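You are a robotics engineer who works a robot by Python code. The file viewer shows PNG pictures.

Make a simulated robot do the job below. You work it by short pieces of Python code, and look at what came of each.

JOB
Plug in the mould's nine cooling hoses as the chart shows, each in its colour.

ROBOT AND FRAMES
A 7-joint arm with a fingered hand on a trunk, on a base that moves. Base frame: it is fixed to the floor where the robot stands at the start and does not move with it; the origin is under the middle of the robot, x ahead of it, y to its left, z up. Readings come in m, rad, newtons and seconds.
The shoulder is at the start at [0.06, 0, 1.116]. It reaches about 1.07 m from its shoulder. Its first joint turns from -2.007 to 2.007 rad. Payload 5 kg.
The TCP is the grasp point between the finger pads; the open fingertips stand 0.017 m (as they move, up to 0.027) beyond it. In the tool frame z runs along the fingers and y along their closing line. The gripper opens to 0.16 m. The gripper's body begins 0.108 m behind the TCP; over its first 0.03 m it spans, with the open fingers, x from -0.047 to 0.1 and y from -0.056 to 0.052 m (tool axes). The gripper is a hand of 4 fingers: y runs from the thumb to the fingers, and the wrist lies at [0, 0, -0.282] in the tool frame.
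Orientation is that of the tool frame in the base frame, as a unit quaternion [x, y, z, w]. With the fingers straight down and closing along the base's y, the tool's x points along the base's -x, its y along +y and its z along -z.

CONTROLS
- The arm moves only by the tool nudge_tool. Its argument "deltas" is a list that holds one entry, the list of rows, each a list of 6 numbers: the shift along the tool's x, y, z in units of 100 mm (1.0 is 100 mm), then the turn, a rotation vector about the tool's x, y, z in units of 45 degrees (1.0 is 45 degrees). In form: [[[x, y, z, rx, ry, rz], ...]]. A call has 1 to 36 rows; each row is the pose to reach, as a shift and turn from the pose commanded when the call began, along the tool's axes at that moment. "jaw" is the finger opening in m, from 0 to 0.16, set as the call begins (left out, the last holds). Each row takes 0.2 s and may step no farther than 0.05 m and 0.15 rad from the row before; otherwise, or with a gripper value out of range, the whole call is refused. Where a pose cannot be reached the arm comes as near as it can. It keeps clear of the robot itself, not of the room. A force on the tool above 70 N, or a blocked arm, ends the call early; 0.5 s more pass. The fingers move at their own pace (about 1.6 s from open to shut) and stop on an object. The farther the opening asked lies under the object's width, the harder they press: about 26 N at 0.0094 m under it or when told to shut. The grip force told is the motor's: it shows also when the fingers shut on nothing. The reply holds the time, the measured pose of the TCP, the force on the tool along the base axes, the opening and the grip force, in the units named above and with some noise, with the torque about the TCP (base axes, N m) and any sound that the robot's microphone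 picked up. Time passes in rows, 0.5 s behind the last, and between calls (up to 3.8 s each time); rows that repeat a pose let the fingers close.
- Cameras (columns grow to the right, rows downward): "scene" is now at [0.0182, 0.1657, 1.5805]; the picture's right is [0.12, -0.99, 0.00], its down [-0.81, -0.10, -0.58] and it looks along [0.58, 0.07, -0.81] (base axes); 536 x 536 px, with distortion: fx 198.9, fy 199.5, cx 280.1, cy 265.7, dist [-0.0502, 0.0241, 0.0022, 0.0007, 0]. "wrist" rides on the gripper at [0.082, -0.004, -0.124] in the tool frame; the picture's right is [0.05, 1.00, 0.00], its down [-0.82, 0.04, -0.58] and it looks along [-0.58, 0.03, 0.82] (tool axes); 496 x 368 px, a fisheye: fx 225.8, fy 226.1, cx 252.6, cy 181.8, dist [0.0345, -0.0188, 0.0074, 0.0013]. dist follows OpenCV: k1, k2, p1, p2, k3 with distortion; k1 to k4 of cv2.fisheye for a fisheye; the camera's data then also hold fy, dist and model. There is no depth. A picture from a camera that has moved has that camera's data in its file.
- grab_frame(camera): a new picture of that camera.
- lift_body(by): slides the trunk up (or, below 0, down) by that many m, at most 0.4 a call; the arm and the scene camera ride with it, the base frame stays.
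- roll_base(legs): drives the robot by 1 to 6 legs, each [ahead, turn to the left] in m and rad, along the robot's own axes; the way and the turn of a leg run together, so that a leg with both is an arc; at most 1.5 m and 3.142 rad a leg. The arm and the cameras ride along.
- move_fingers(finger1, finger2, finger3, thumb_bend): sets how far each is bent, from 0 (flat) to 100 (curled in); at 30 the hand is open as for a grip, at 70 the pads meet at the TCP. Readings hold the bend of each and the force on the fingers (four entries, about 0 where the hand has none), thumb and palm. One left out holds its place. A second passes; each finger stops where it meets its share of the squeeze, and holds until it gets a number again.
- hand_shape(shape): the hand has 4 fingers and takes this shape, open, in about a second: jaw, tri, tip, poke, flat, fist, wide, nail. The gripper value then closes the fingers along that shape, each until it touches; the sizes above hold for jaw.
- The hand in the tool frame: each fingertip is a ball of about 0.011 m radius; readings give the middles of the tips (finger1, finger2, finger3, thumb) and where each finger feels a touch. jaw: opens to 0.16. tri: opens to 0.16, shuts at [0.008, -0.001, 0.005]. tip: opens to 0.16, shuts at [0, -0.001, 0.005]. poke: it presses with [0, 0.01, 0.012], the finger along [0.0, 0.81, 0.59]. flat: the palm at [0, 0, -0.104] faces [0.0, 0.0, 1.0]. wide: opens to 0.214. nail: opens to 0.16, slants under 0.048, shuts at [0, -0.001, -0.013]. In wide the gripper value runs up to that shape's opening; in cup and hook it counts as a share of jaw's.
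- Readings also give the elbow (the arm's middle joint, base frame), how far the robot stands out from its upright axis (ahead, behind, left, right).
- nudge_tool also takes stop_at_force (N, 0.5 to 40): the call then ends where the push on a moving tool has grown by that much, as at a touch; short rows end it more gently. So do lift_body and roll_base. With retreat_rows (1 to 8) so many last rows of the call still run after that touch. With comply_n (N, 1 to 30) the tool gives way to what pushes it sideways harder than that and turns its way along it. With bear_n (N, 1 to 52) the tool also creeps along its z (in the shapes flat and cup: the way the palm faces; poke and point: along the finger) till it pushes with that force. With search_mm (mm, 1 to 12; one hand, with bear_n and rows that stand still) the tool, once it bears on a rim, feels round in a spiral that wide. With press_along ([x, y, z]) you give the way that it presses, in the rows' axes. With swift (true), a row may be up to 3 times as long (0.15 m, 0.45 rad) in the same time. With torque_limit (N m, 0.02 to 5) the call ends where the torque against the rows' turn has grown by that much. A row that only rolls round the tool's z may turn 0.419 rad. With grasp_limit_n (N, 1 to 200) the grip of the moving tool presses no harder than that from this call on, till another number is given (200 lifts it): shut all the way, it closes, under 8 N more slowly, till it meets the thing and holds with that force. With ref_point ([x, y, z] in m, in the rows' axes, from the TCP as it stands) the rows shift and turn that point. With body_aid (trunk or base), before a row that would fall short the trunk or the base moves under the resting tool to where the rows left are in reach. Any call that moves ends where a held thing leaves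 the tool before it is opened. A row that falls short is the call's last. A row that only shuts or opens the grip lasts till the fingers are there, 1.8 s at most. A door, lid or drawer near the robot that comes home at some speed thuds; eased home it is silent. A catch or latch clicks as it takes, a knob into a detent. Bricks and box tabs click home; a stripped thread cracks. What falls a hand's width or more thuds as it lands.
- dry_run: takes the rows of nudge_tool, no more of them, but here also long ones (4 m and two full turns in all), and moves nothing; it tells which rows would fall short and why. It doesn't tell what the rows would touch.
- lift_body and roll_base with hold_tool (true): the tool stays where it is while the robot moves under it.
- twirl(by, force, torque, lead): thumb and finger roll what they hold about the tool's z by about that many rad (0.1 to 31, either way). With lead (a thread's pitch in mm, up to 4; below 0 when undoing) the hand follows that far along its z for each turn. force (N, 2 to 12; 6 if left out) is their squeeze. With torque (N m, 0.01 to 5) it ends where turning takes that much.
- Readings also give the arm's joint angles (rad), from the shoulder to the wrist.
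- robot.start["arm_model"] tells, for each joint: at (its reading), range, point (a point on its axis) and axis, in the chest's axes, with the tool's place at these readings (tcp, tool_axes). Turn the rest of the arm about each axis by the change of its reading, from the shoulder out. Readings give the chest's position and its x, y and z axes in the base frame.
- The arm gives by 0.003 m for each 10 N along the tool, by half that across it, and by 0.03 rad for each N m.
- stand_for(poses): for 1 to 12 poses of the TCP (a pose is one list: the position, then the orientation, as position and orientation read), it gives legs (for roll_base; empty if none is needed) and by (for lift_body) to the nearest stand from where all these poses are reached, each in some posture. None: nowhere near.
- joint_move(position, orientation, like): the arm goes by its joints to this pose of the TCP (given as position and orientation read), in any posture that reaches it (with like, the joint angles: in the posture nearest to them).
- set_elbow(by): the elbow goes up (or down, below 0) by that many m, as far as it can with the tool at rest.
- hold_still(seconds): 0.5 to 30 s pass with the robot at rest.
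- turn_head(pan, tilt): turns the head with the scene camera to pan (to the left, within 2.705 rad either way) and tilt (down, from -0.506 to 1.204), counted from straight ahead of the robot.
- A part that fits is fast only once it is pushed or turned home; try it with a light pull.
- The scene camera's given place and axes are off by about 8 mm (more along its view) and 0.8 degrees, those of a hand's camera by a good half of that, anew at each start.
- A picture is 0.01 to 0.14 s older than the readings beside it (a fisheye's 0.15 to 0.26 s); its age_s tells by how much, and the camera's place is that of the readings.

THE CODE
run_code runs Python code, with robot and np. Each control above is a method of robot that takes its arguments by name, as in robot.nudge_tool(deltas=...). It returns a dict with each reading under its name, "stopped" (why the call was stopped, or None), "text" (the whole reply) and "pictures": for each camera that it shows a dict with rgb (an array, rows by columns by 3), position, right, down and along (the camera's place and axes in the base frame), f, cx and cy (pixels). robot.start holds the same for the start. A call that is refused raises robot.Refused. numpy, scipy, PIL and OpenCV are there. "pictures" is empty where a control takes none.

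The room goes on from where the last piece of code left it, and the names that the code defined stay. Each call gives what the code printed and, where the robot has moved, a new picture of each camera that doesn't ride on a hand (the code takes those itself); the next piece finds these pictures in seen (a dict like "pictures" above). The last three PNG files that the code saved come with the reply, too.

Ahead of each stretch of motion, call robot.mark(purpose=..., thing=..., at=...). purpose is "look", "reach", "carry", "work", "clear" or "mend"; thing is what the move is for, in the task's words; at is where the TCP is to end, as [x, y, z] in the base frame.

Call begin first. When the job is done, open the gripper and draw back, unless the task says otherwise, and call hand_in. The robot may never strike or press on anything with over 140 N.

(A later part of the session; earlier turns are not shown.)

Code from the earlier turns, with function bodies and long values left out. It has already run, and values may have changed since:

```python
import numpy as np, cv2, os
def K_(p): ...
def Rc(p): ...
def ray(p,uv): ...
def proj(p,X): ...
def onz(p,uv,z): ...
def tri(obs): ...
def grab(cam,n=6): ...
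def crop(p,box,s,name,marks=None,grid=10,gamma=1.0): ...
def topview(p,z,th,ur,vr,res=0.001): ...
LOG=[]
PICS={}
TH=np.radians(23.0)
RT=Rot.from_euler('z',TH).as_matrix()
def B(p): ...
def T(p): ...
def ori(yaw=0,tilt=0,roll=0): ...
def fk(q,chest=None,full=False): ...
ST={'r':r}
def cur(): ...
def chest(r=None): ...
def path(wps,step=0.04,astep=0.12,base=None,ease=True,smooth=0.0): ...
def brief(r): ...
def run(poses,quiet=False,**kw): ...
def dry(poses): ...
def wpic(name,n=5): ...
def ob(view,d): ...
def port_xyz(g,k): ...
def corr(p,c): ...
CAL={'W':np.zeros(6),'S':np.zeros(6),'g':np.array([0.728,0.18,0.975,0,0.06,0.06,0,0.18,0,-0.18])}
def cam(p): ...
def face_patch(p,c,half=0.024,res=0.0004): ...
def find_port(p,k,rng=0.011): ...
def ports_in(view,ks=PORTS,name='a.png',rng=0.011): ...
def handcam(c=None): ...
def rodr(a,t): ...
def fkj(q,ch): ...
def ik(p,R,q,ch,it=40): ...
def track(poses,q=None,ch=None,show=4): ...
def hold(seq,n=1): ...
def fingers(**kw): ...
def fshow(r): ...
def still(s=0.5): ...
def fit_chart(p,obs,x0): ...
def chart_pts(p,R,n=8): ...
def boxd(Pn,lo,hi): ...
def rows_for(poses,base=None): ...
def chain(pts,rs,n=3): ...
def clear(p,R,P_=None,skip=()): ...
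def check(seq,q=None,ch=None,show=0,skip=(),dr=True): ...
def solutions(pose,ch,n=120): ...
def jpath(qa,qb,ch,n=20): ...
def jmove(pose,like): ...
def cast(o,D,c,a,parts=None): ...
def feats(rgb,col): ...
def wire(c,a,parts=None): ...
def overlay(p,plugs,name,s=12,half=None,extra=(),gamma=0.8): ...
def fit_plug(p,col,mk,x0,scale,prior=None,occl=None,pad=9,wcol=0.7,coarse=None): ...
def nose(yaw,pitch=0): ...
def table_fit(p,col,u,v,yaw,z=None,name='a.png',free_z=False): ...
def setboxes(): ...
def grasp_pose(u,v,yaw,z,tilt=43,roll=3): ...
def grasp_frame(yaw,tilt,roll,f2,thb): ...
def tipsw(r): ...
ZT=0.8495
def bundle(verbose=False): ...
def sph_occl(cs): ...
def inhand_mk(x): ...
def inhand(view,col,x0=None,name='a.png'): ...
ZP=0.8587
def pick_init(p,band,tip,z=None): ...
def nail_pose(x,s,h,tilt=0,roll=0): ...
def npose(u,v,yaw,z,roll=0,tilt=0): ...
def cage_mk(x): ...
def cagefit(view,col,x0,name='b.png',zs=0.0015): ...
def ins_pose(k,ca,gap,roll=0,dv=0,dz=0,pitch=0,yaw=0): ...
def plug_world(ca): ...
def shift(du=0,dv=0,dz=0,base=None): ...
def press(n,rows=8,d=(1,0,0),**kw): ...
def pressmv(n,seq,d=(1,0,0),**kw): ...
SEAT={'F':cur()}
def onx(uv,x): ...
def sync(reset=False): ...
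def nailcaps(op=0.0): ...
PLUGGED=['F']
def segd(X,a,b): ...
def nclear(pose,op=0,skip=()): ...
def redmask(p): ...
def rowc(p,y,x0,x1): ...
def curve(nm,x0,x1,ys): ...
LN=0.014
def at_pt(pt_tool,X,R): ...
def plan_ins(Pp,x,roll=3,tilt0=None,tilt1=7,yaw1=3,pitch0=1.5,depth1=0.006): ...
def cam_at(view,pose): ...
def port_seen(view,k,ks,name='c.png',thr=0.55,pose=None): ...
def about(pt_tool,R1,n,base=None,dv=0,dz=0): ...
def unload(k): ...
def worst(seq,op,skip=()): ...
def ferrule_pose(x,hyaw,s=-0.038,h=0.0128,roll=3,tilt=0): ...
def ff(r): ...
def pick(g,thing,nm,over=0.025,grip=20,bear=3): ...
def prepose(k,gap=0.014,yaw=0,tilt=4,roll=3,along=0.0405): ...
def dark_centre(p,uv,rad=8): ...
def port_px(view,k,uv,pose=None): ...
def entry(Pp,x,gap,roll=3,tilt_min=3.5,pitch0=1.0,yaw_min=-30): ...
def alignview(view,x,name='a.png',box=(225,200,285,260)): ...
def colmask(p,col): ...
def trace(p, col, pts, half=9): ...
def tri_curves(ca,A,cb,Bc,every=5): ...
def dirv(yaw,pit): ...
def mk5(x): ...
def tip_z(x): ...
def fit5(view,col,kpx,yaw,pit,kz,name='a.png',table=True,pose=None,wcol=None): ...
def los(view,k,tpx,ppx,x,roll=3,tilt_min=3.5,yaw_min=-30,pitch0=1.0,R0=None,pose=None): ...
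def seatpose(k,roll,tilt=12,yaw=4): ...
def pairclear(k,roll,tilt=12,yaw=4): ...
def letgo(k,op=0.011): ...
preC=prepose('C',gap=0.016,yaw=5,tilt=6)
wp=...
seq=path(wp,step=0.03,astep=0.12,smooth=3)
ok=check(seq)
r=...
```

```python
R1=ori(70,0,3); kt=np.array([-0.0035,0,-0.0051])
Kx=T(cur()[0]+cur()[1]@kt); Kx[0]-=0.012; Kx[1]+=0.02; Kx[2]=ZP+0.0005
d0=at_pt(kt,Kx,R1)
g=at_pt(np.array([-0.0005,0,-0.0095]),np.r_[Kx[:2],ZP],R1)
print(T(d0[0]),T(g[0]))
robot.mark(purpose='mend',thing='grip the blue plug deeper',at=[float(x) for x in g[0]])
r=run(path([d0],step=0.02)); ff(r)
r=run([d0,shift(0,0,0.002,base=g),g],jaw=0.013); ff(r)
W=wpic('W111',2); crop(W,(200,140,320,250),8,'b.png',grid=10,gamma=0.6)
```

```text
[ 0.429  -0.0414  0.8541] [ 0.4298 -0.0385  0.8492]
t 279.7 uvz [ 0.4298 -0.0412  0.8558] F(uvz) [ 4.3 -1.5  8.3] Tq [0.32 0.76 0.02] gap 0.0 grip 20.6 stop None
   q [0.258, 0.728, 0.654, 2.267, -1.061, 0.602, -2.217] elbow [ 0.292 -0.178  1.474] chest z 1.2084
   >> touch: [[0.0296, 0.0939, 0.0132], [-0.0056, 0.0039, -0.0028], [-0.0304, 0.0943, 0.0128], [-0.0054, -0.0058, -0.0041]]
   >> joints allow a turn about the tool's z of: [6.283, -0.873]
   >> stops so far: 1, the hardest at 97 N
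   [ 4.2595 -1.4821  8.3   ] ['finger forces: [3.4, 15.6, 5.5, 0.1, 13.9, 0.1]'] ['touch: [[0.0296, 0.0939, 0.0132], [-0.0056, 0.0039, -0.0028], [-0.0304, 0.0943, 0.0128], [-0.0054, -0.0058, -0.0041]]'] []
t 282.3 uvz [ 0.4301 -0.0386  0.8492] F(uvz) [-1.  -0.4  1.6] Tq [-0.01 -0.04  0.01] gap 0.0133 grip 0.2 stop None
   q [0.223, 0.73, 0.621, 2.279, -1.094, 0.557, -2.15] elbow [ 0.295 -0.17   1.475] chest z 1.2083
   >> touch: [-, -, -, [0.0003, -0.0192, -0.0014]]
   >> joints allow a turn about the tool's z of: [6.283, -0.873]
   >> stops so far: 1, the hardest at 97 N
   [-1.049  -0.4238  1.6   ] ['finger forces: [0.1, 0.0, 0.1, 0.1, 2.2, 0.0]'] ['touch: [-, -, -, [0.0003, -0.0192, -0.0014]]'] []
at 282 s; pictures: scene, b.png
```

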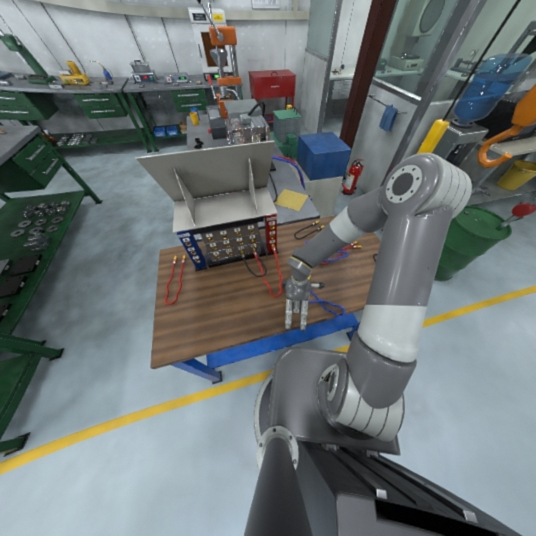

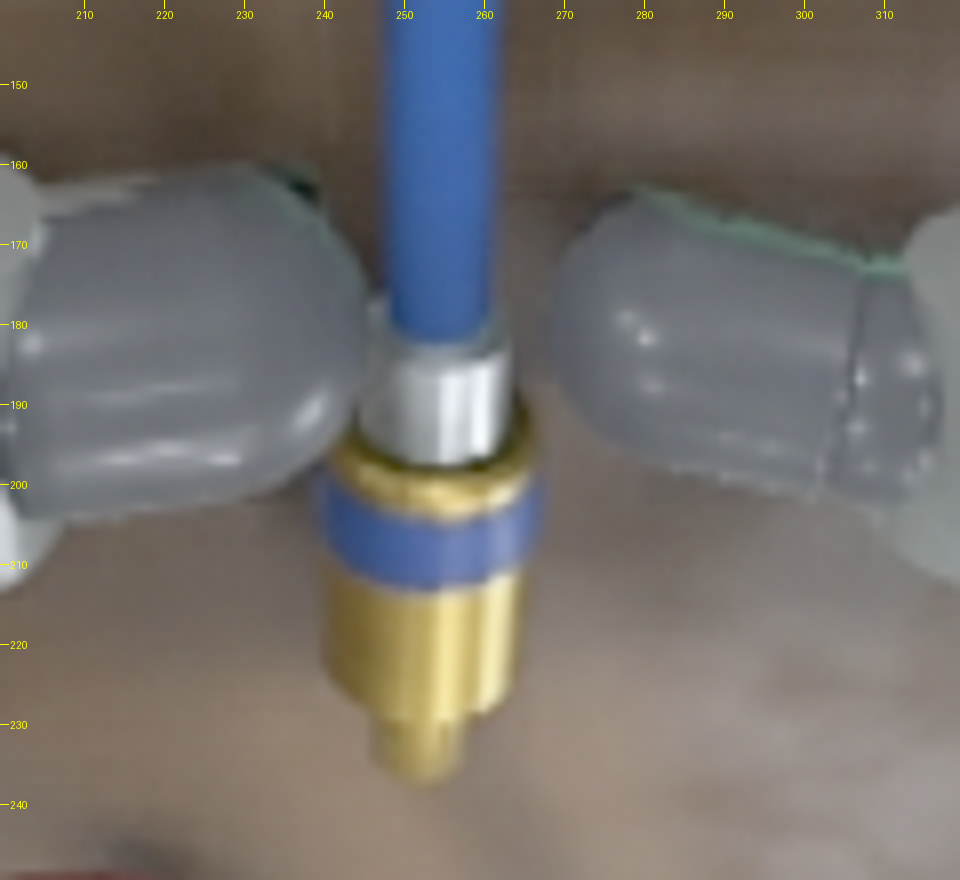

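```python
r=run(hold([ST['cmd']],1),jaw=0.0,grasp_limit_n=18); ff(r); print(r['fingertips'])
tc=r.get('touch'); print(tc)
wp=[shift(0,0,0.02),(B([0.405,0.0,0.90]),ori(80,8,3)),(B([0.39,0.12,0.905]),ori(80,10,3)),(B([0.40,0.26,0.905]),ori(72,10,3)),(B([0.46,0.40,0.905]),ori(50,10,3))]
seq=path(wp,step=0.035,astep=0.12,smooth=3)
ok=check(seq)
W=wpic('W112',3); x=cagefit('W112','blue',[-0.001,-0.0095,0.039,0,-1])
```

```text
t 283.7 uvz [ 0.43   -0.0385  0.8489] F(uvz) [ 0.3 -0.3  1.3] Tq [ 0.12  0.22 -0.01] gap 0.0062 grip 18.4 stop None
   q [0.225, 0.731, 0.623, 2.278, -1.093, 0.56, -2.155] elbow [ 0.298 -0.169  1.475] chest z 1.2083
   >> touch: [[0.0275, 0.1028, 0.005], [-0.002, 0.006, -0.0118], [-0.0299, 0.1087, 0.005], [-0.0026, -0.0064, -0.0129]]
   >> joints allow a turn about the tool's z of: [6.283, -0.873]
   >> stops so far: 1, the hardest at 97 N
   [-1.2357  0.4159  2.4   ] ['finger forces: [1.0, 12.3, 1.4, 0.1, 12.7, 0.0]'] ['touch: [[0.0275, 0.1028, 0.005], [-0.002, 0.006, -0.0118], [-0.0299, 0.1087, 0.005], [-0.0026, -0.0064, -0.0129]]'] []
[[0.0307, 0.1094, -0.0021], [0.0004, 0.0118, -0.0125], [-0.03, 0.1097, -0.0035], [-0.0005, -0.0147, -0.0146]]
[[0.0275, 0.1028, 0.005], [-0.002, 0.006, -0.0118], [-0.0299, 0.1087, 0.005], [-0.0026, -0.0064, -0.0129]]
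rows 17 ik err 0.000 limit margin 0.16 max dq 0.11 min clear (-0.0096, 'table', 'th') row 0 end (0.0383, 'table', 'th') q [-0.7   0.8   0.62  1.83 -0.88  0.64 -1.28] elbow [0.34 0.09 1.45]
  dry: every row is in reach
cage: y 0.0013 z -0.0104 along 0.0381 pitch 2.5 yaw -0.2 cost 71
at 284 s; pictures: scene, b.png
```

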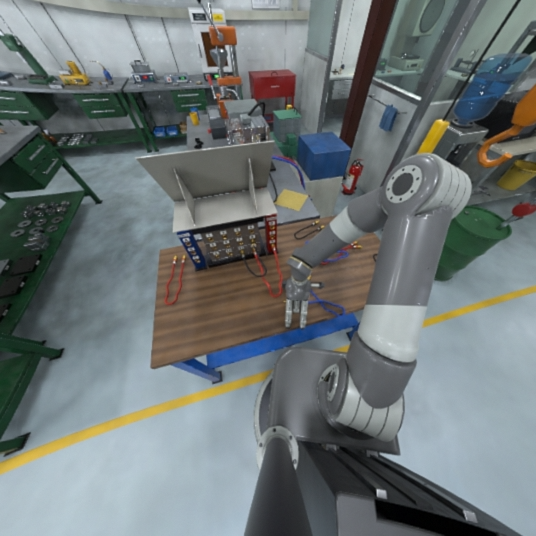

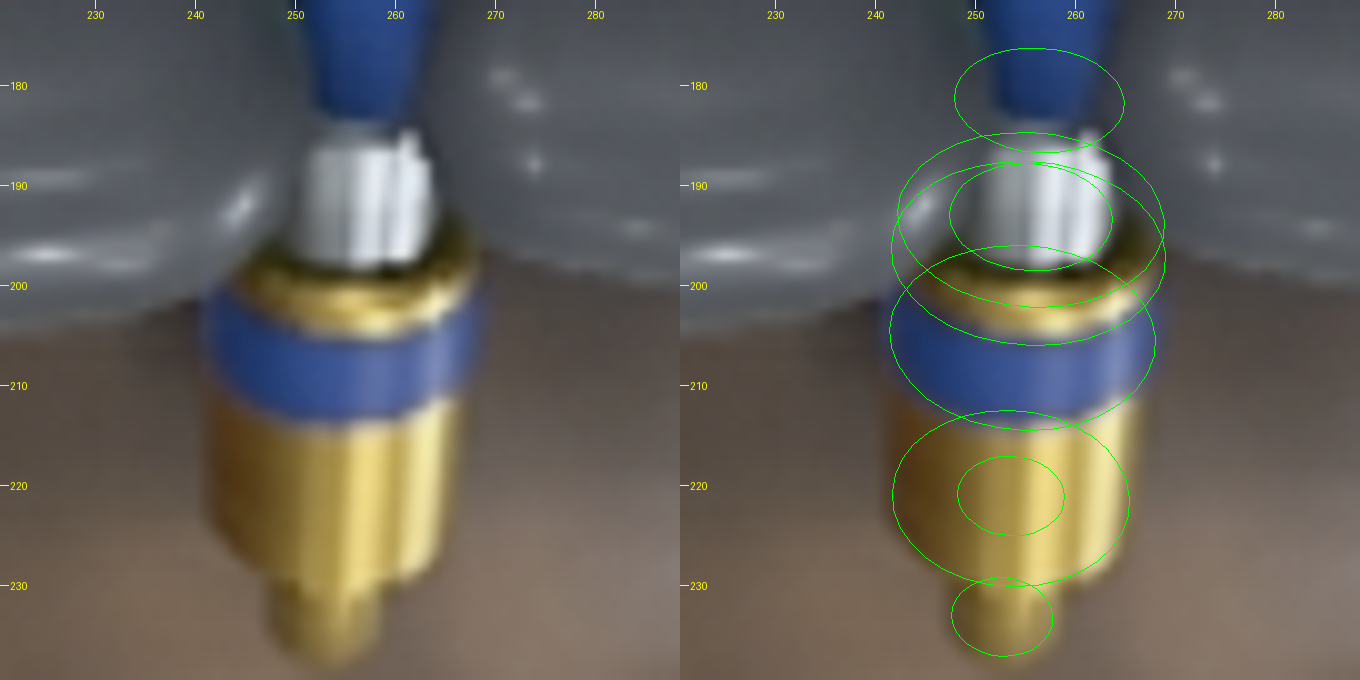

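```python
robot.mark(purpose='carry',thing='blue hose to port C',at=[float(x) for x in preC[0]])
r=run(seq); ff(r)
W=wpic('W113',2); S=grab('scene',3); PICS['S10']=S
crop(W,(0,0,496,368),2.0,'a.png',grid=20,gamma=0.8)
topview(cam(S),ZT+0.004,TH,(0.20,0.95),(-0.66,0.60),0.001).save('b.png')
```

```text
t 287.6 uvz [0.4611 0.4008 0.904 ] F(uvz) [-0.  -0.3 -1.6] Tq [ 0.02 -0.01 -0.02] gap 0.0051 grip 8.2 stop None
   q [-0.693, 0.81, 0.625, 1.819, -0.89, 0.656, -1.281] elbow [0.337 0.084 1.452] chest z 1.2083
   >> touch: [-, [-0.0018, 0.0056, -0.0118], -, [-0.0024, -0.0061, -0.0117]]
   >> joints allow a turn about the tool's z of: [5.76, -1.92]
   >> stops so far: 1, the hardest at 97 N
   [-0.0252 -0.3152 -1.6   ] ['finger forces: [0.0, 7.9, 0.0, 0.0, 7.5, 0.1]'] ['touch: [-, [-0.0018, 0.0056, -0.0118], -, [-0.0024, -0.0061, -0.0117]]'] []
at 288 s; pictures: scene, a.png, b.png
```

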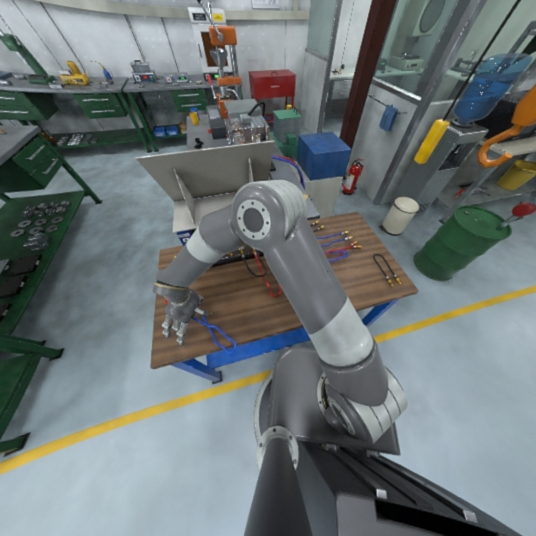

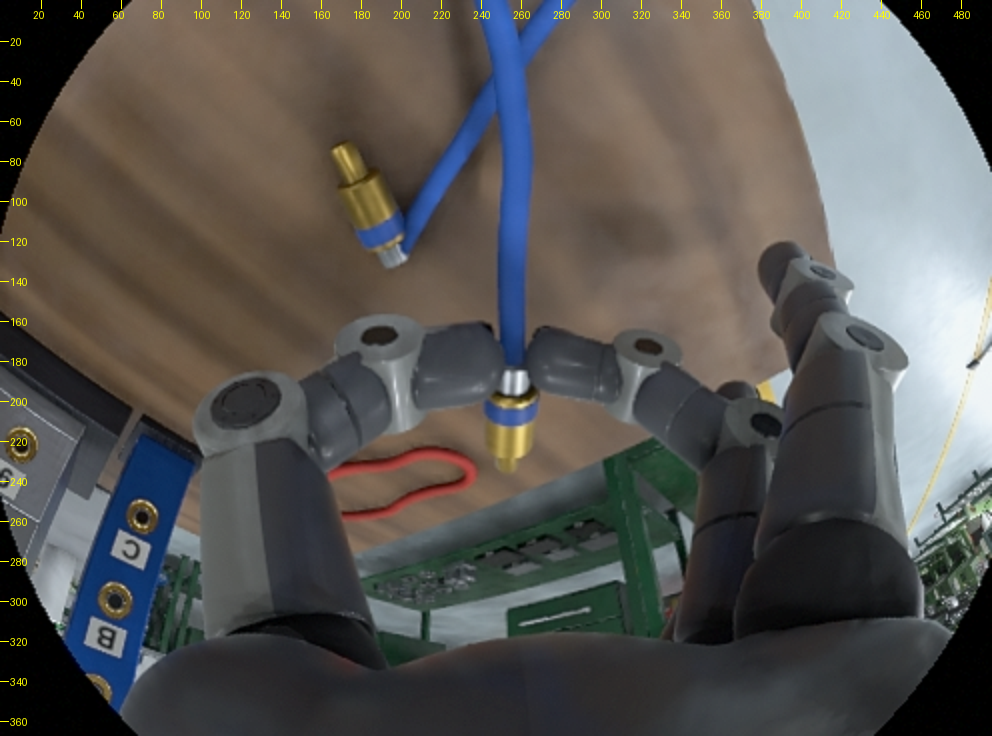

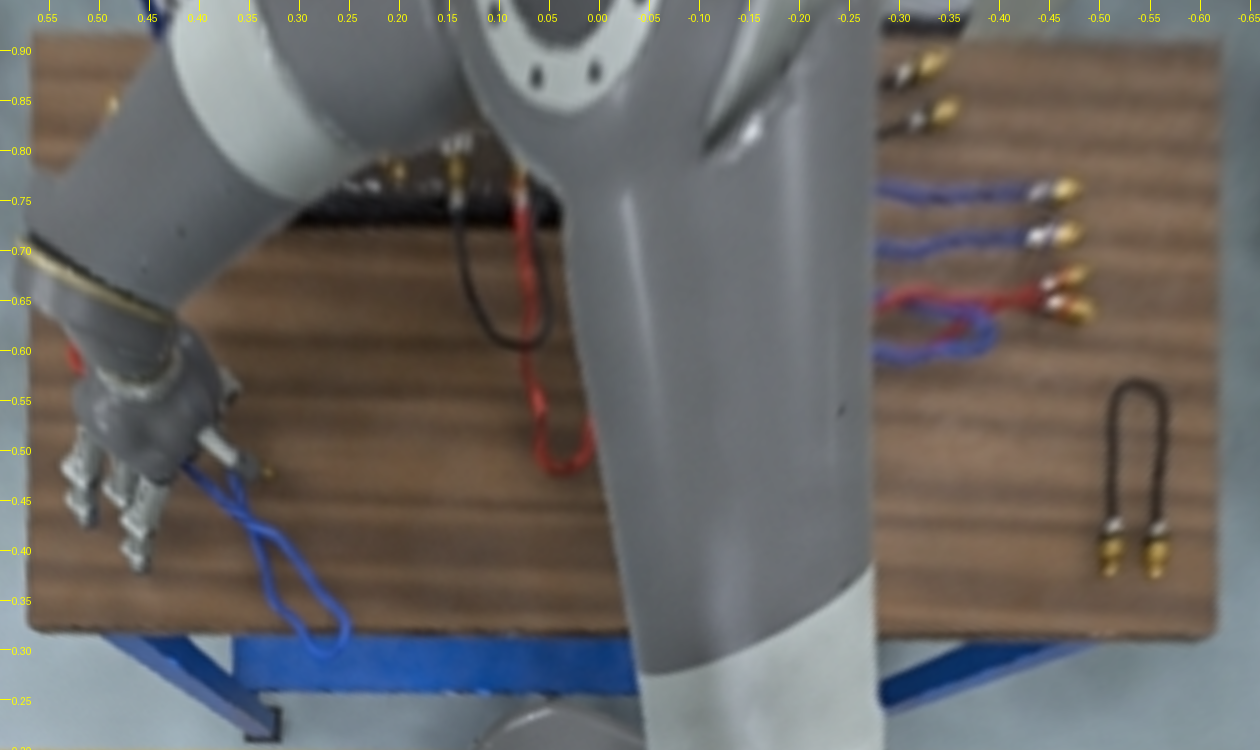

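```python
xg=np.array([0.0008,-0.0100,0.0378,4,-1])
PC=T(port_xyz(CAL['g'],'C')); pre=entry(PC,xg,0.016,tilt_min=6)
wp=[(B([0.525,0.455,0.907]),ori(22,9,3)),(B([0.60,0.425,0.908]),ori(-8,8,3)),shift(-0.02,0.004,0.003,base=pre),pre]
seq=path(wp,step=0.03,astep=0.1,smooth=3)
ok=check(seq); print(worst(seq,0))
if ok:
    r=run(hold(seq,1)); ff(r); print(sync(True))
    W=wpic('W114',5)
    x=cagefit('W114','blue',xg)
    crop(W,(0,0,496,368),2.4,'a.png',grid=20,gamma=0.7)
```

```text
entry yaw 1.1 tilt 6.0; plug yaw -0.0 pitch 1.9
rows 16 ik err 0.000 limit margin 0.75 max dq 0.11 min clear (0.0269, 'blue', 'f3') row 15 end (0.0269, 'blue', 'f3') q [-0.73  1.05  0.42  1.19 -0.76  1.02 -1.03] elbow [0.38 0.11 1.37]
  dry: every row is in reach
('top', (0.0303, 'body0'), 15)
t 291.6 uvz [0.6685 0.3594 0.9008] F(uvz) [-0.8  0.8 -0.7] Tq [-0.01  0.02 -0.01] gap 0.0041 grip 18.1 stop None
   q [-0.733, 1.056, 0.417, 1.182, -0.754, 1.031, -1.037] elbow [0.384 0.111 1.367] chest z 1.2083
   >> touch: [-, [-0.0018, 0.006, -0.0113], -, [-0.0016, -0.0057, -0.0113]]
   >> joints allow a turn about the tool's z of: [5.061, -2.094]
   >> stops so far: 1, the hardest at 97 N
   [-0.7642  0.7589 -0.7   ] ['finger forces: [0.0, 12.6, 0.0, 0.0, 12.4, 0.0]'] ['touch: [-, [-0.0018, 0.006, -0.0113], -, [-0.0016, -0.0057, -0.0113]]'] []
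[ 0.0014  0.0004 -0.0017]
cage: y 0.0008 z -0.0089 along 0.0380 pitch 1.0 yaw -0.6 cost 483
at 292 s; pictures: scene, b.png, a.png
```

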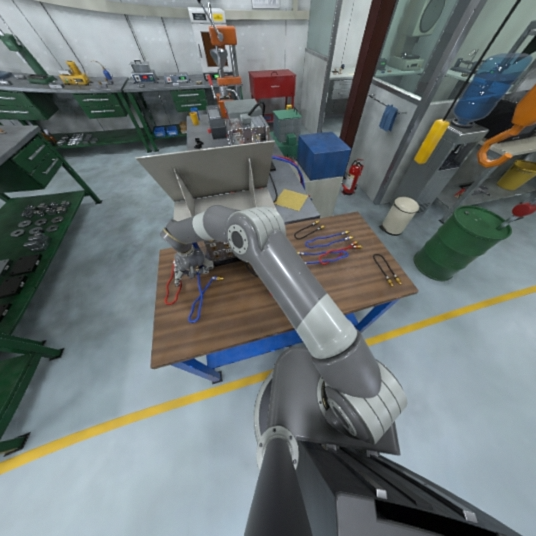

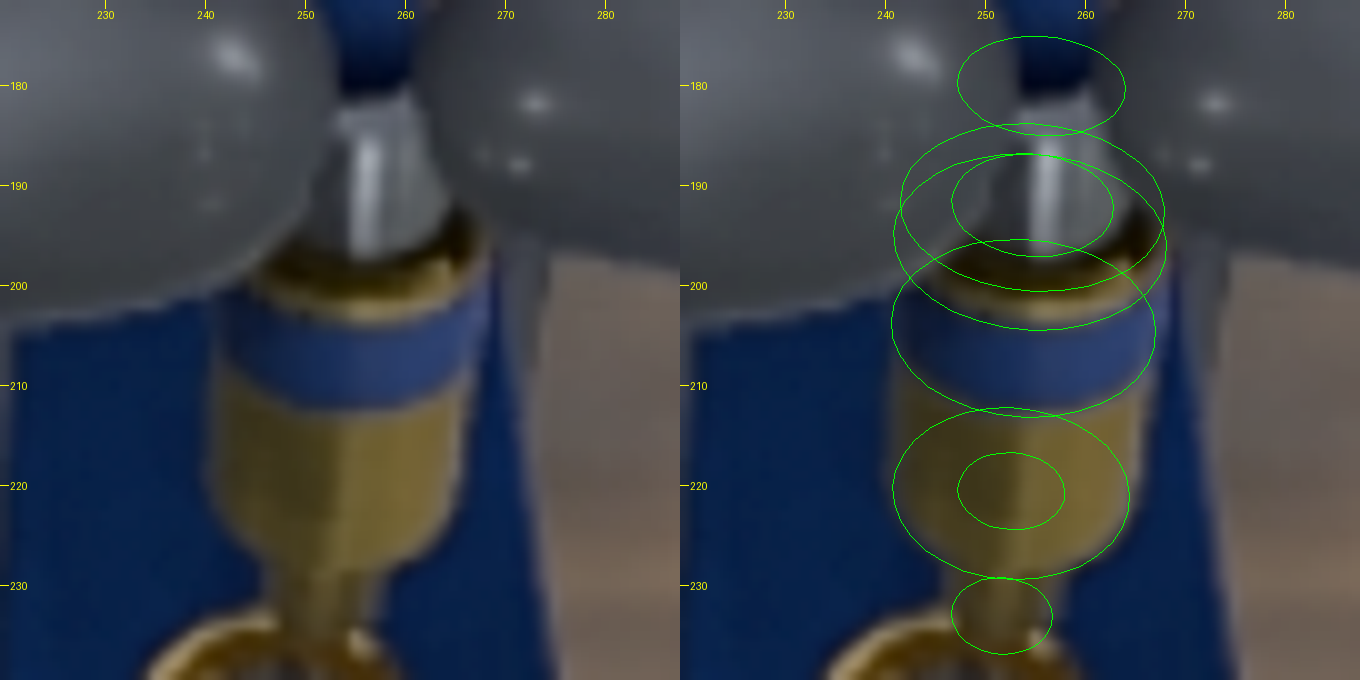

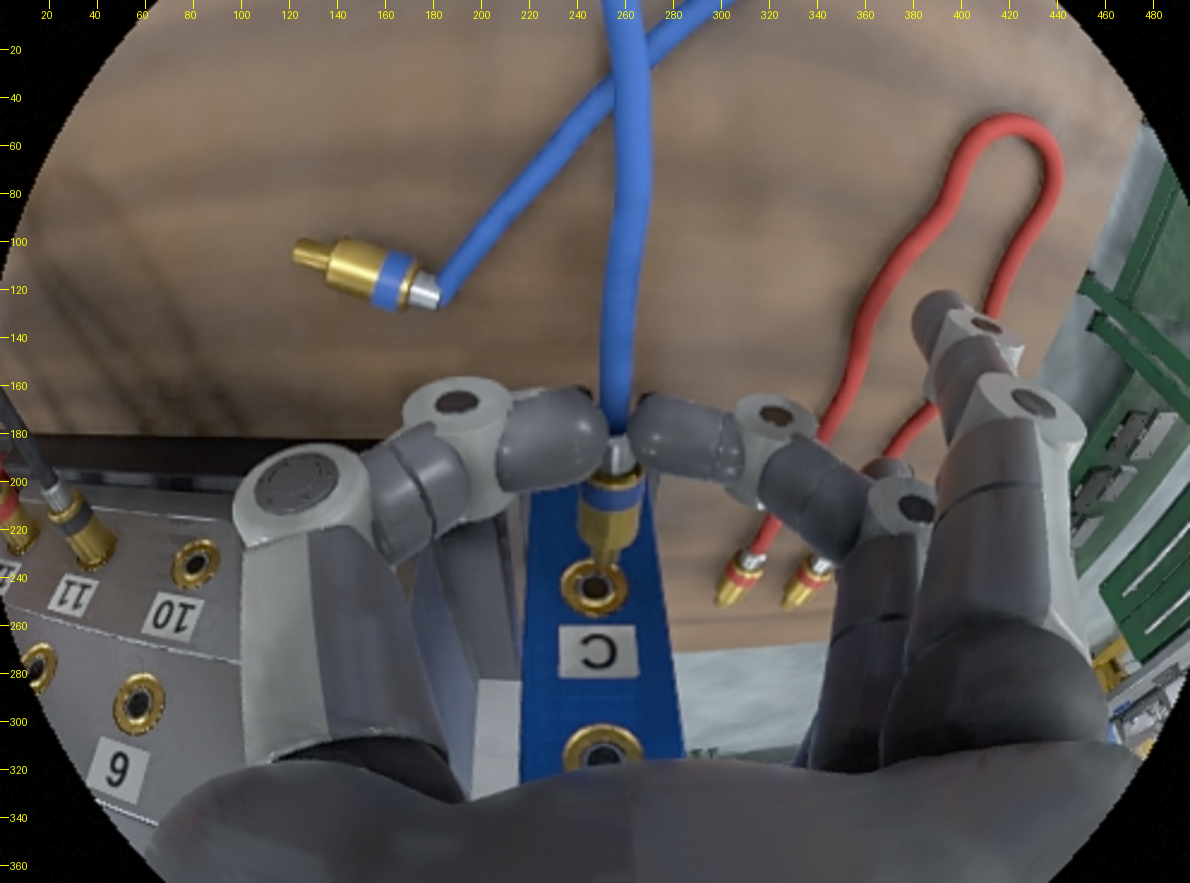

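```python
xg=np.array([0.0008,-0.0095,0.0378,1.5,-0.6])
P9=T(port_xyz(CAL['g'],'9')); pre=entry(P9,xg,0.016,tilt_min=5)
seq=path([shift(-0.006,-0.03,0.002),shift(-0.006,0.02,0.002,base=pre),pre],step=0.025,astep=0.1,smooth=2)
ok=check(seq); print(worst(seq,0))
robot.mark(purpose='carry',thing='blue hose to port 9',at=[float(x) for x in pre[0]])
if ok:
    r=run(hold(seq,1)); ff(r); print(sync(True))
    W=wpic('W115',5)
    crop(W,(0,0,496,368),2.4,'a.png',grid=20,gamma=0.7)
    Ps=port_seen('W115','9',['9','10','5','C'],name=None); c=cam_at('W115',ST['cmd']); print(proj(c,B(Ps)))
    crop(W,(228,212,278,262),20,'b.png',grid=2,gamma=0.55,marks=[proj(c,B(Ps))])
```

```text
entry yaw 0.7 tilt 5.0; plug yaw -0.1 pitch 3.5
rows 6 ik err 0.000 limit margin 1.17 max dq 0.07 min clear (0.0232, 'top', 'body') row 5 end (0.0232, 'top', 'body') q [-0.56  0.96  0.43  1.4  -0.73  0.92 -1.09] elbow [0.38 0.05 1.4 ]
  dry: every row is in reach
('top', (0.0281, 'body0'), 5)
t 293.1 uvz [0.667  0.2634 0.9008] F(uvz) [-0.2  0.4 -1. ] Tq [-0.02 -0.04 -0.03] gap 0.0033 grip 8.1 stop None
   q [-0.56, 0.953, 0.431, 1.4, -0.721, 0.92, -1.089] elbow [0.385 0.048 1.402] chest z 1.2083
   >> touch: [-, [-0.0023, 0.0056, -0.0101], -, [-0.001, -0.0055, -0.0106]]
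   >> joints allow a turn about the tool's z of: [5.411, -2.094]
   >> stops so far: 1, the hardest at 97 N
   [-0.1589  0.3934 -1.    ] ['finger forces: [0.0, 6.4, 0.0, 0.0, 6.4, 0.0]'] ['touch: [-, [-0.0023, 0.0056, -0.0101], -, [-0.001, -0.0055, -0.0106]]'] []
[ 0.0004 -0.0011 -0.0009]
  port 9 score 0.72 off [-0.0039  0.0004]
  port 10 score 0.65 off [-0.0018 -0.0019]
  port 5 score 0.70 off [-0.0041 -0.0025]
  port C score 0.51 off [-0.006   0.0001]
[247.5039 244.8979]
at 293 s; pictures: scene, a.png, b.png
```

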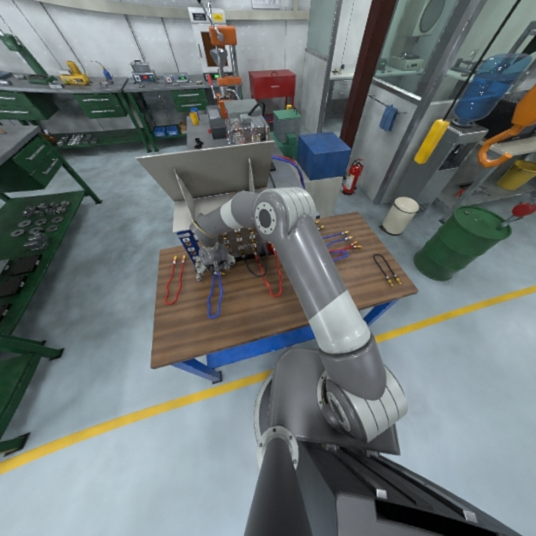

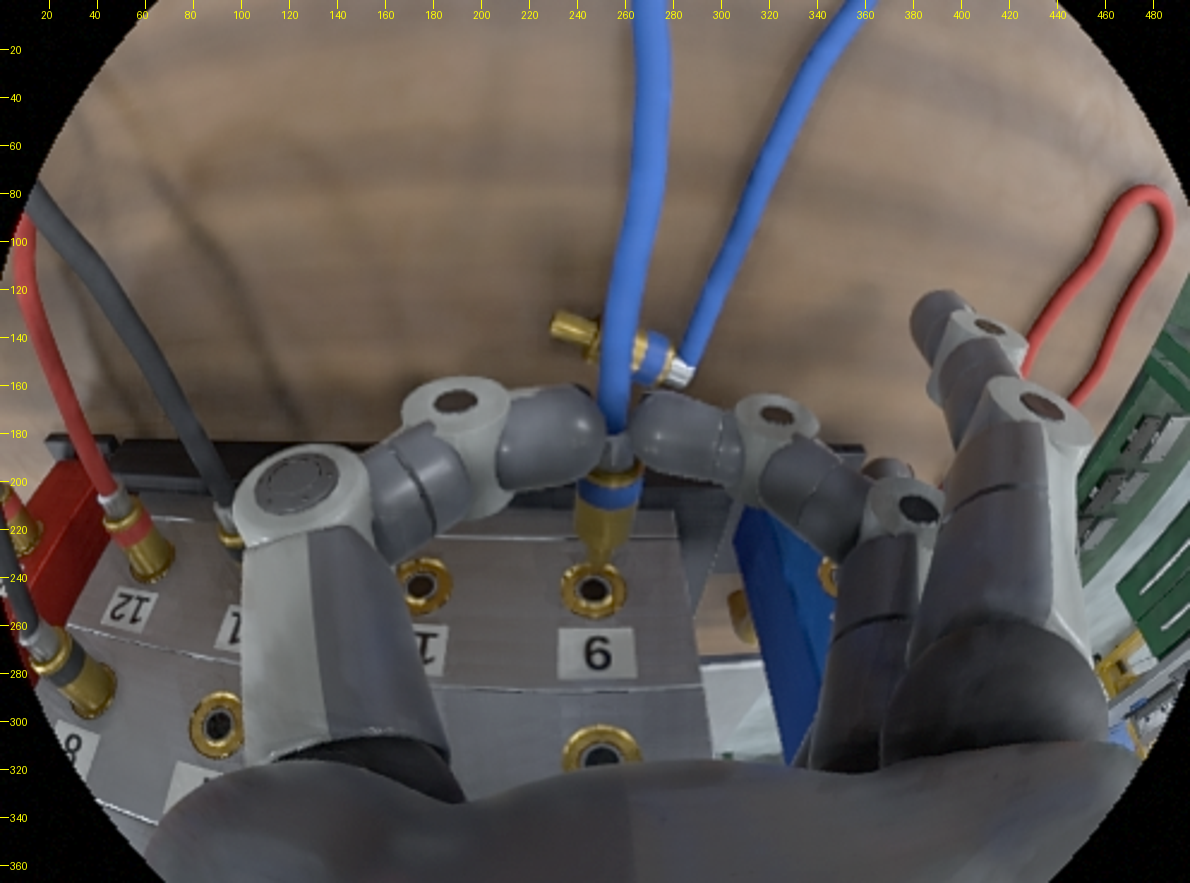

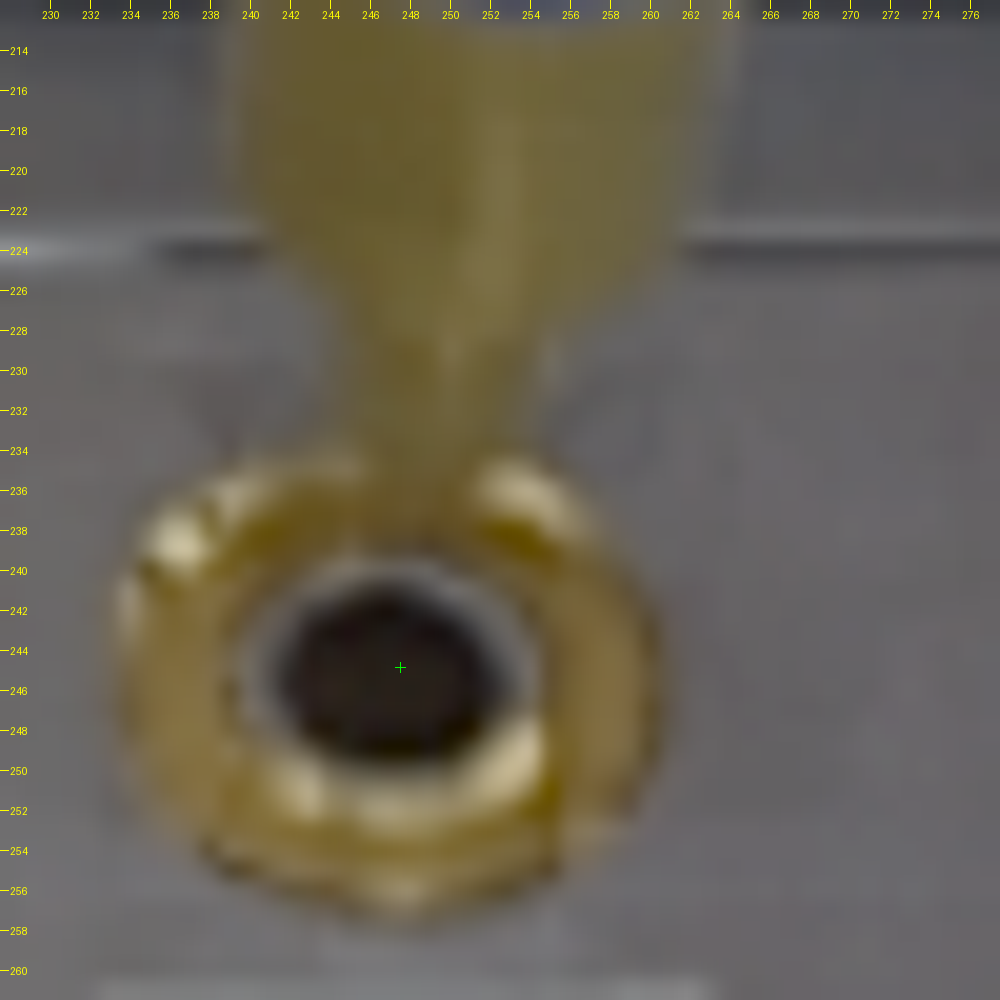

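```python
x=cagefit('W115','blue',[0.0008,-0.0090,0.0378,2,-2]); c_,a_=cage_mk(x); print(proj(handcam(),c_+LN*a_)); print(dark_centre(PICS['W115'],(247,245.3),6))
```

```text
cage: y 0.0010 z -0.0077 along 0.0377 pitch -2.7 yaw -3.1 cost 172
[249.0022 234.688 ]
[246.9774 245.5892]
at 293 s; pictures: b.png
```

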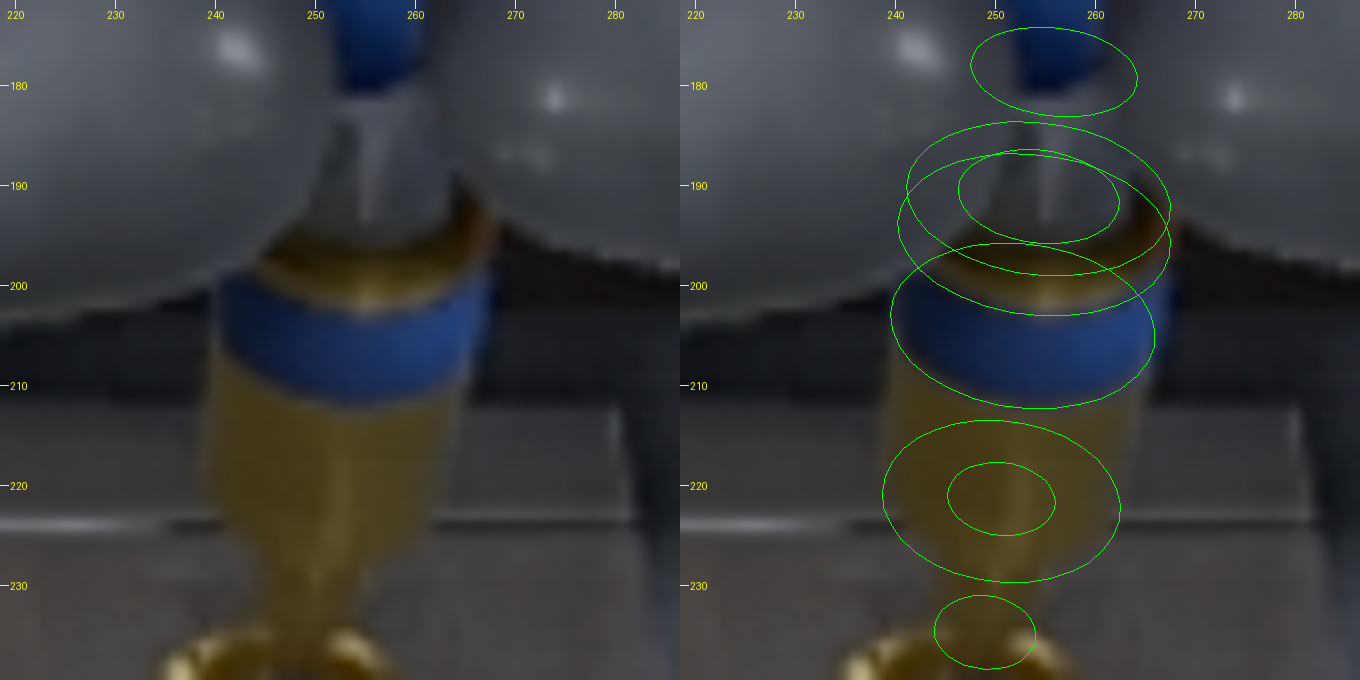

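```python
xg=np.array([0.0008,-0.0085,0.0375,1.0,-3.0])
L=los('W115','9',(249.1,232.6),(247.0,245.5),xg,tilt_min=4)
robot.mark(purpose='work',thing='push the blue plug into port 9',at=[float(x) for x in L['at'](0,0.014)[0]])
r=run(path([L['at'](-0.005)],step=0.008,astep=0.05)); ff(r)
W=wpic('W116',4); crop(W,(226,208,276,258),20,'b.png',grid=2,gamma=0.55)
```

```text
entry yaw 3.1 tilt 4.0; plug yaw -0.1 pitch 2.8
port [0.7334 0.2606 0.9146] tip now [0.7178 0.2617 0.913 ] ray [ 0.79  0.09 -0.61]
t 294.1 uvz [0.6765 0.2608 0.9067] F(uvz) [ 0.6  0.1 -0.9] Tq [ 0.03 -0.   -0.04] gap 0.0033 grip 8.2 stop None
   q [-0.545, 0.974, 0.449, 1.342, -0.723, 0.983, -1.183] elbow [0.389 0.041 1.399] chest z 1.2083
   >> touch: [-, [-0.0025, 0.0062, -0.0101], -, [-0.0012, -0.0062, -0.0098]]
   >> joints allow a turn about the tool's z of: [5.411, -1.92]
   >> stops so far: 1, the hardest at 97 N
   [ 0.5775  0.0808 -0.9   ] ['finger forces: [0.0, 6.3, 0.0, 0.0, 6.4, 0.0]'] ['touch: [-, [-0.0025, 0.0062, -0.0101], -, [-0.0012, -0.0062, -0.0098]]'] []
at 294 s; pictures: scene, b.png
```

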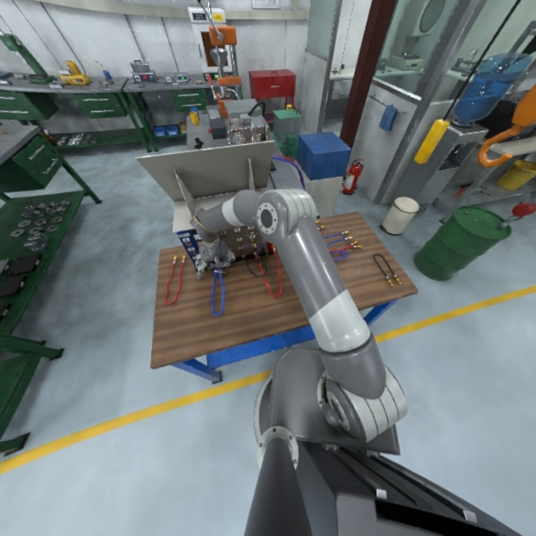

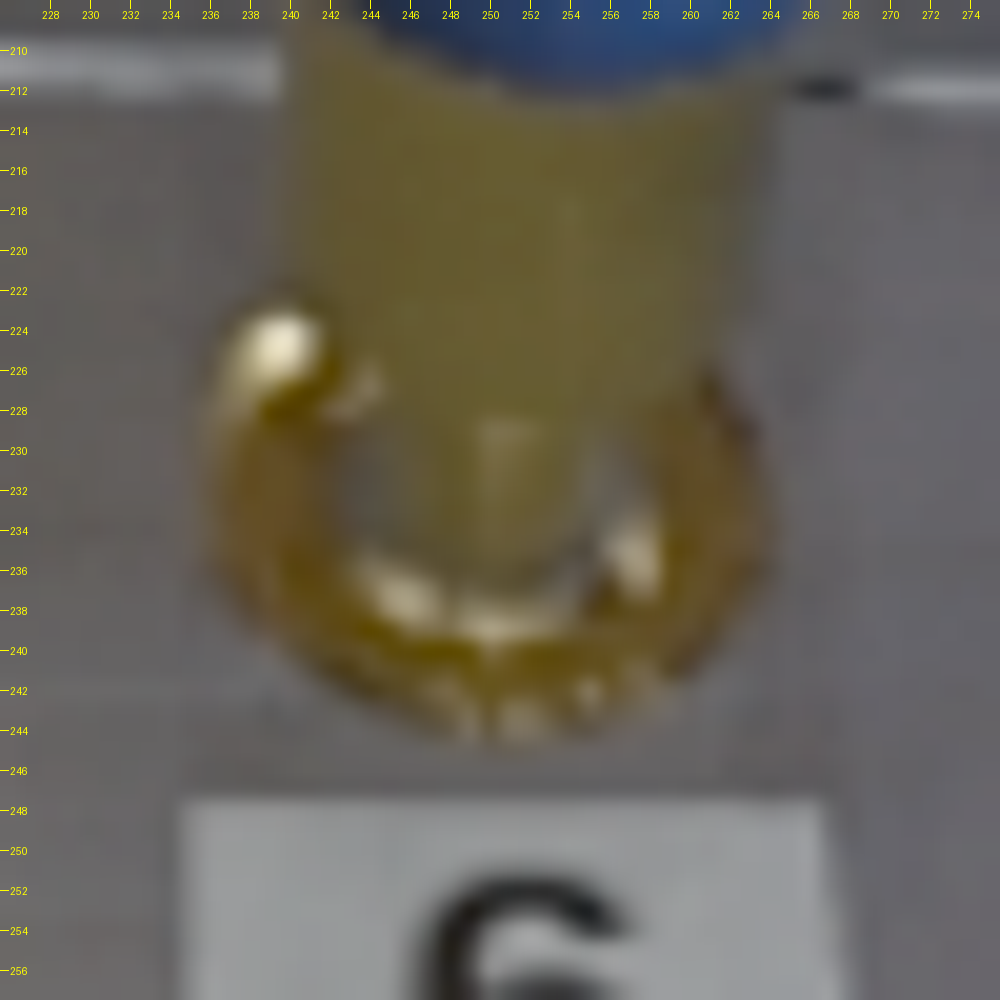

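```python
def enter(view,k,tpx,ppx,xg,nm):
    global L
    L=los(view,k,tpx,ppx,xg,R0=ST['cmd'][1])
    seq=[L['at'](s) for s in (-0.003,-0.001,0.0004)]+[L['at'](0.0006,0.002),L['at'](0.0006,0.004),L['at'](0.0006,0.0065)]
    r=run(seq,stop_at_force=8); ff(r)
    e=T(cur()[0]+cur()[1]@L['nt'])-L['Pp']; print('tip',e)
    W=wpic(nm,3); x0,y0=int(tpx[0]),int(tpx[1]); crop(W,(x0-25,y0-30,x0+25,y0+20),14,'a.png',grid=2,gamma=0.55); return e
e=enter('W116','9',(249.9,232.8),(250.2,232.4),xg,'W117')
```

```text
port [0.7334 0.2615 0.9144] tip now [0.7285 0.2607 0.9186] ray [ 0.79  0.1  -0.61]
t 295.6 uvz [0.6856 0.2634 0.9022] F(uvz) [-5.5 -0.5 -1.7] Tq [ 0.   -0.07  0.02] gap 0.0033 grip 18.0 stop None
   q [-0.552, 1.004, 0.445, 1.295, -0.728, 1.002, -1.203] elbow [0.393 0.046 1.384] chest z 1.2083
   >> touch: [-, [-0.0014, 0.0055, -0.0101], -, [-0.0007, -0.0059, -0.0103]]
   >> joints allow a turn about the tool's z of: [5.411, -1.92]
   >> stops so far: 1, the hardest at 97 N
   [-5.5264 -0.4787 -1.7   ] ['finger forces: [0.0, 12.7, 0.0, 0.0, 12.3, 0.1]'] ['touch: [-, [-0.0014, 0.0055, -0.0101], -, [-0.0007, -0.0059, -0.0103]]'] []
tip [ 0.0033  0.0028 -0.0008]
at 296 s; pictures: scene, a.png
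```

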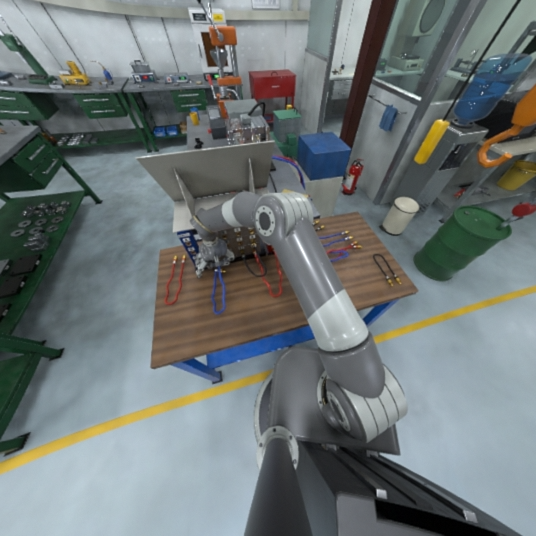

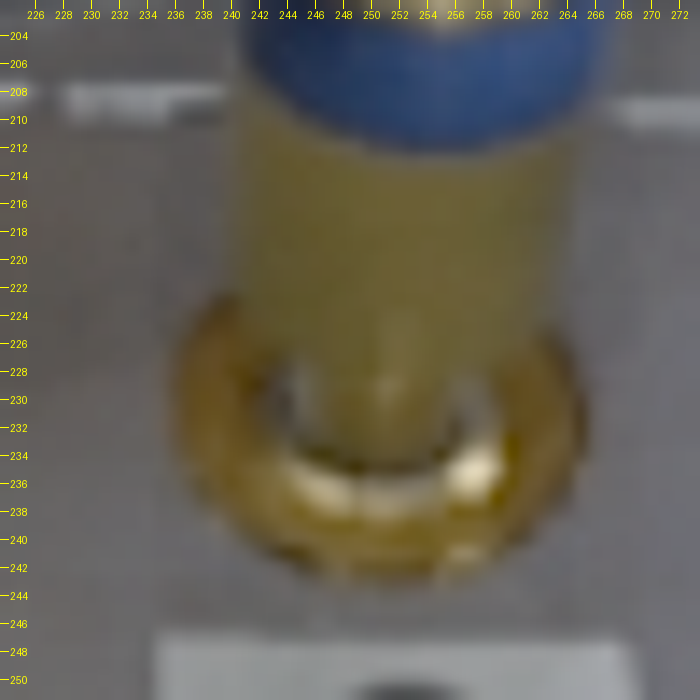

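```python
def seat(k,R1,nm,dv=0,dz=0,n=26,rows=5,fe=np.array([-0.001,0,-0.009])):
    seq=hold(about(fe,R1,3,dv=dv,dz=dz),rows)
    print(nclear(shift(0.004,0,0,base=seq[-1]),0))
    r=pressmv(n,seq,grasp_limit_n=25); ff(r)
    print('fe',T(cur()[0]+cur()[1]@fe)-L['Pp'])
    W=wpic(nm,3); crop(W,(205,160,295,250),8,'a.png',grid=5,gamma=0.55); return 'snap' in r['text']
print(T(ST['cmd'][0]+ST['cmd'][1]@np.array([-0.001,0,-0.009]))-L['Pp'])
ok=seat('9',ori(3,8,3),'W118',dz=0.0015)
```

```text
[-0.0436 -0.0014 -0.003 ]
{'blue': (0.006, 'f30'), 'mould': (0.0075, 'body0'), 'top': (0.0102, 'body0'), 'foot': (0.0135, 'wrist0')}
   (ended 0.0080 m, 0.003 rad off the last row)
t 297.4 uvz [0.6978 0.2625 0.9047] F(uvz) [-19.8  -1.    1. ] Tq [ 0.02 -0.17 -0.03] gap 0.0033 grip 24.8 stop None
   q [-0.56, 0.988, 0.428, 1.321, -0.74, 0.915, -1.143] elbow [0.392 0.047 1.39 ] chest z 1.2079
   >> touch: [-, [0.0001, 0.0061, -0.0109], -, [-0.001, -0.0053, -0.0104]]
   >> joints allow a turn about the tool's z of: [5.236, -1.92]
   >> heard: snap
   >> stops so far: 1, the hardest at 97 N
   [-25.4644  -2.6619   1.6   ] ['finger forces: [0.0, 20.2, 0.1, 0.0, 24.0, 0.1]'] ['touch: [-, [0.0001, 0.0061, -0.0109], -, [-0.001, -0.0053, -0.0104]]'] ['heard: snap']
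fe [-0.0358  0.0005 -0.0006]
at 297 s; pictures: scene, a.png
```

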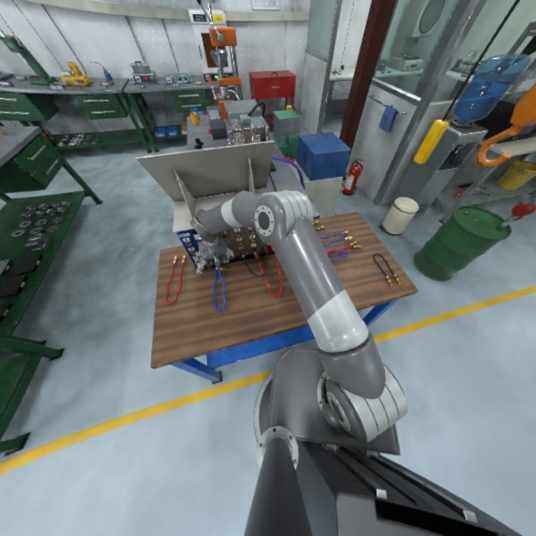

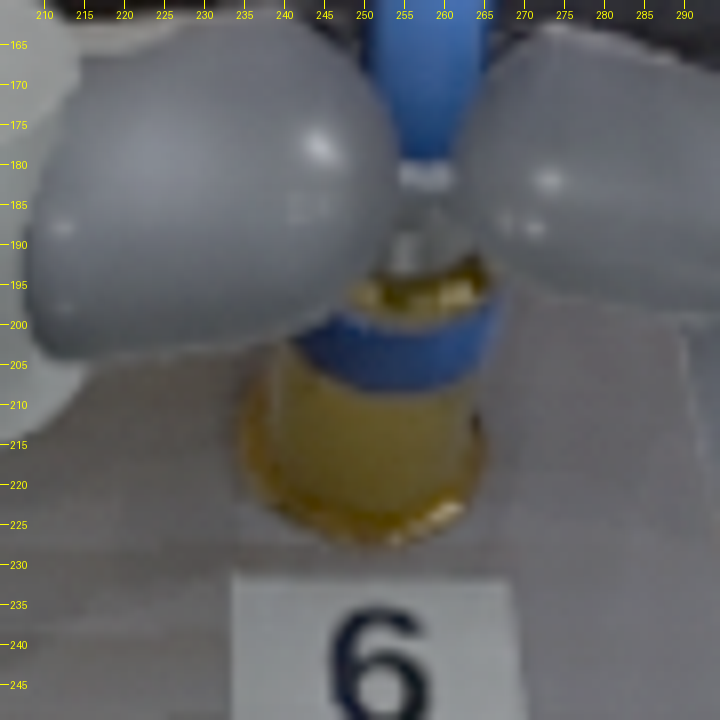

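```python
def pulltest(k):
    SEAT[k]=cur(); F=-(RT.T@np.array(ST['r']['force']))[0]; d=0.00051*(F+3.0)
    robot.mark(purpose='work',thing='light pull on the plug in port '+k,at=[float(x) for x in shift(-0.002,0,0)[0]])
    r=run([shift(-d*0.4),shift(-d*0.8),shift(-d)],grasp_limit_n=10,quiet=True); ff(r)
    mv=T(cur()[0]-SEAT[k][0]); Fu=(RT.T@np.array(r['force']))[0]; print('pull %.1f N, hand moved'%Fu,mv)
    if k not in PLUGGED: PLUGGED.append(k)
    return Fu
Fu=pulltest('9')
if Fu>0.8:
    r=letgo('9')
    if not r['stopped']:
        seq=path([shift(-0.008,0,0.022),(B([0.645,0.30,0.945]),ori(8,4,3))],step=0.022,smooth=2)
        r=run(seq,jaw=0.02); ff(r)
        W=wpic('W119',4); crop(W,(0,0,496,368),2.4,'a.png',grid=20,gamma=0.7)
        S=grab('scene',4); PICS['S11']=S; topview(cam(S),ZT+0.004,TH,(0.30,0.85),(-0.1,0.60),0.0006).save('b.png')
```

```text
[3.9198 1.8125 0.7   ] ['finger forces: [0.0, 10.1, 0.0, 0.0, 8.2, 0.0]'] ['touch: [-, [-0.002, 0.0062, -0.0098], -, [-0.0013, -0.0047, -0.0097]]'] []
pull 3.9 N, hand moved [-0.0007 -0.0013  0.0008]
t 299.8 uvz [0.6885 0.2625 0.9066] F(uvz) [-0.8 -0.3  0.7] Tq [-0.02 -0.   -0.03] gap 0.0119 grip 0.2 stop None
   q [-0.557, 0.953, 0.426, 1.384, -0.738, 0.874, -1.107] elbow [0.386 0.044 1.399] chest z 1.2065
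   >> joints allow a turn about the tool's z of: [5.411, -2.094]
   >> stops so far: 1, the hardest at 97 N
   [-0.7867 -0.3179  0.7   ] ['finger forces: [0.0, 0.1, 0.0, 0.0, 0.0, 0.1]'] [] []
t 301.3 uvz [0.6416 0.3002 0.9463] F(uvz) [-0.3  0.1  0.2] Tq [-0.01 -0.03  0.  ] gap 0.0177 grip 0.0 stop None
   q [-0.592, 0.887, 0.478, 1.408, -0.728, 1.011, -1.192] elbow [0.367 0.051 1.422] chest z 1.2071
   >> joints allow a turn about the tool's z of: [5.585, -1.92]
   >> stops so far: 1, the hardest at 97 N
   [-0.2762  0.1172  0.2   ] ['finger forces: [0.0, 0.1, 0.0, 0.0, 0.0, 0.0]'] [] []
at 301 s; pictures: scene, a.png, b.png
```

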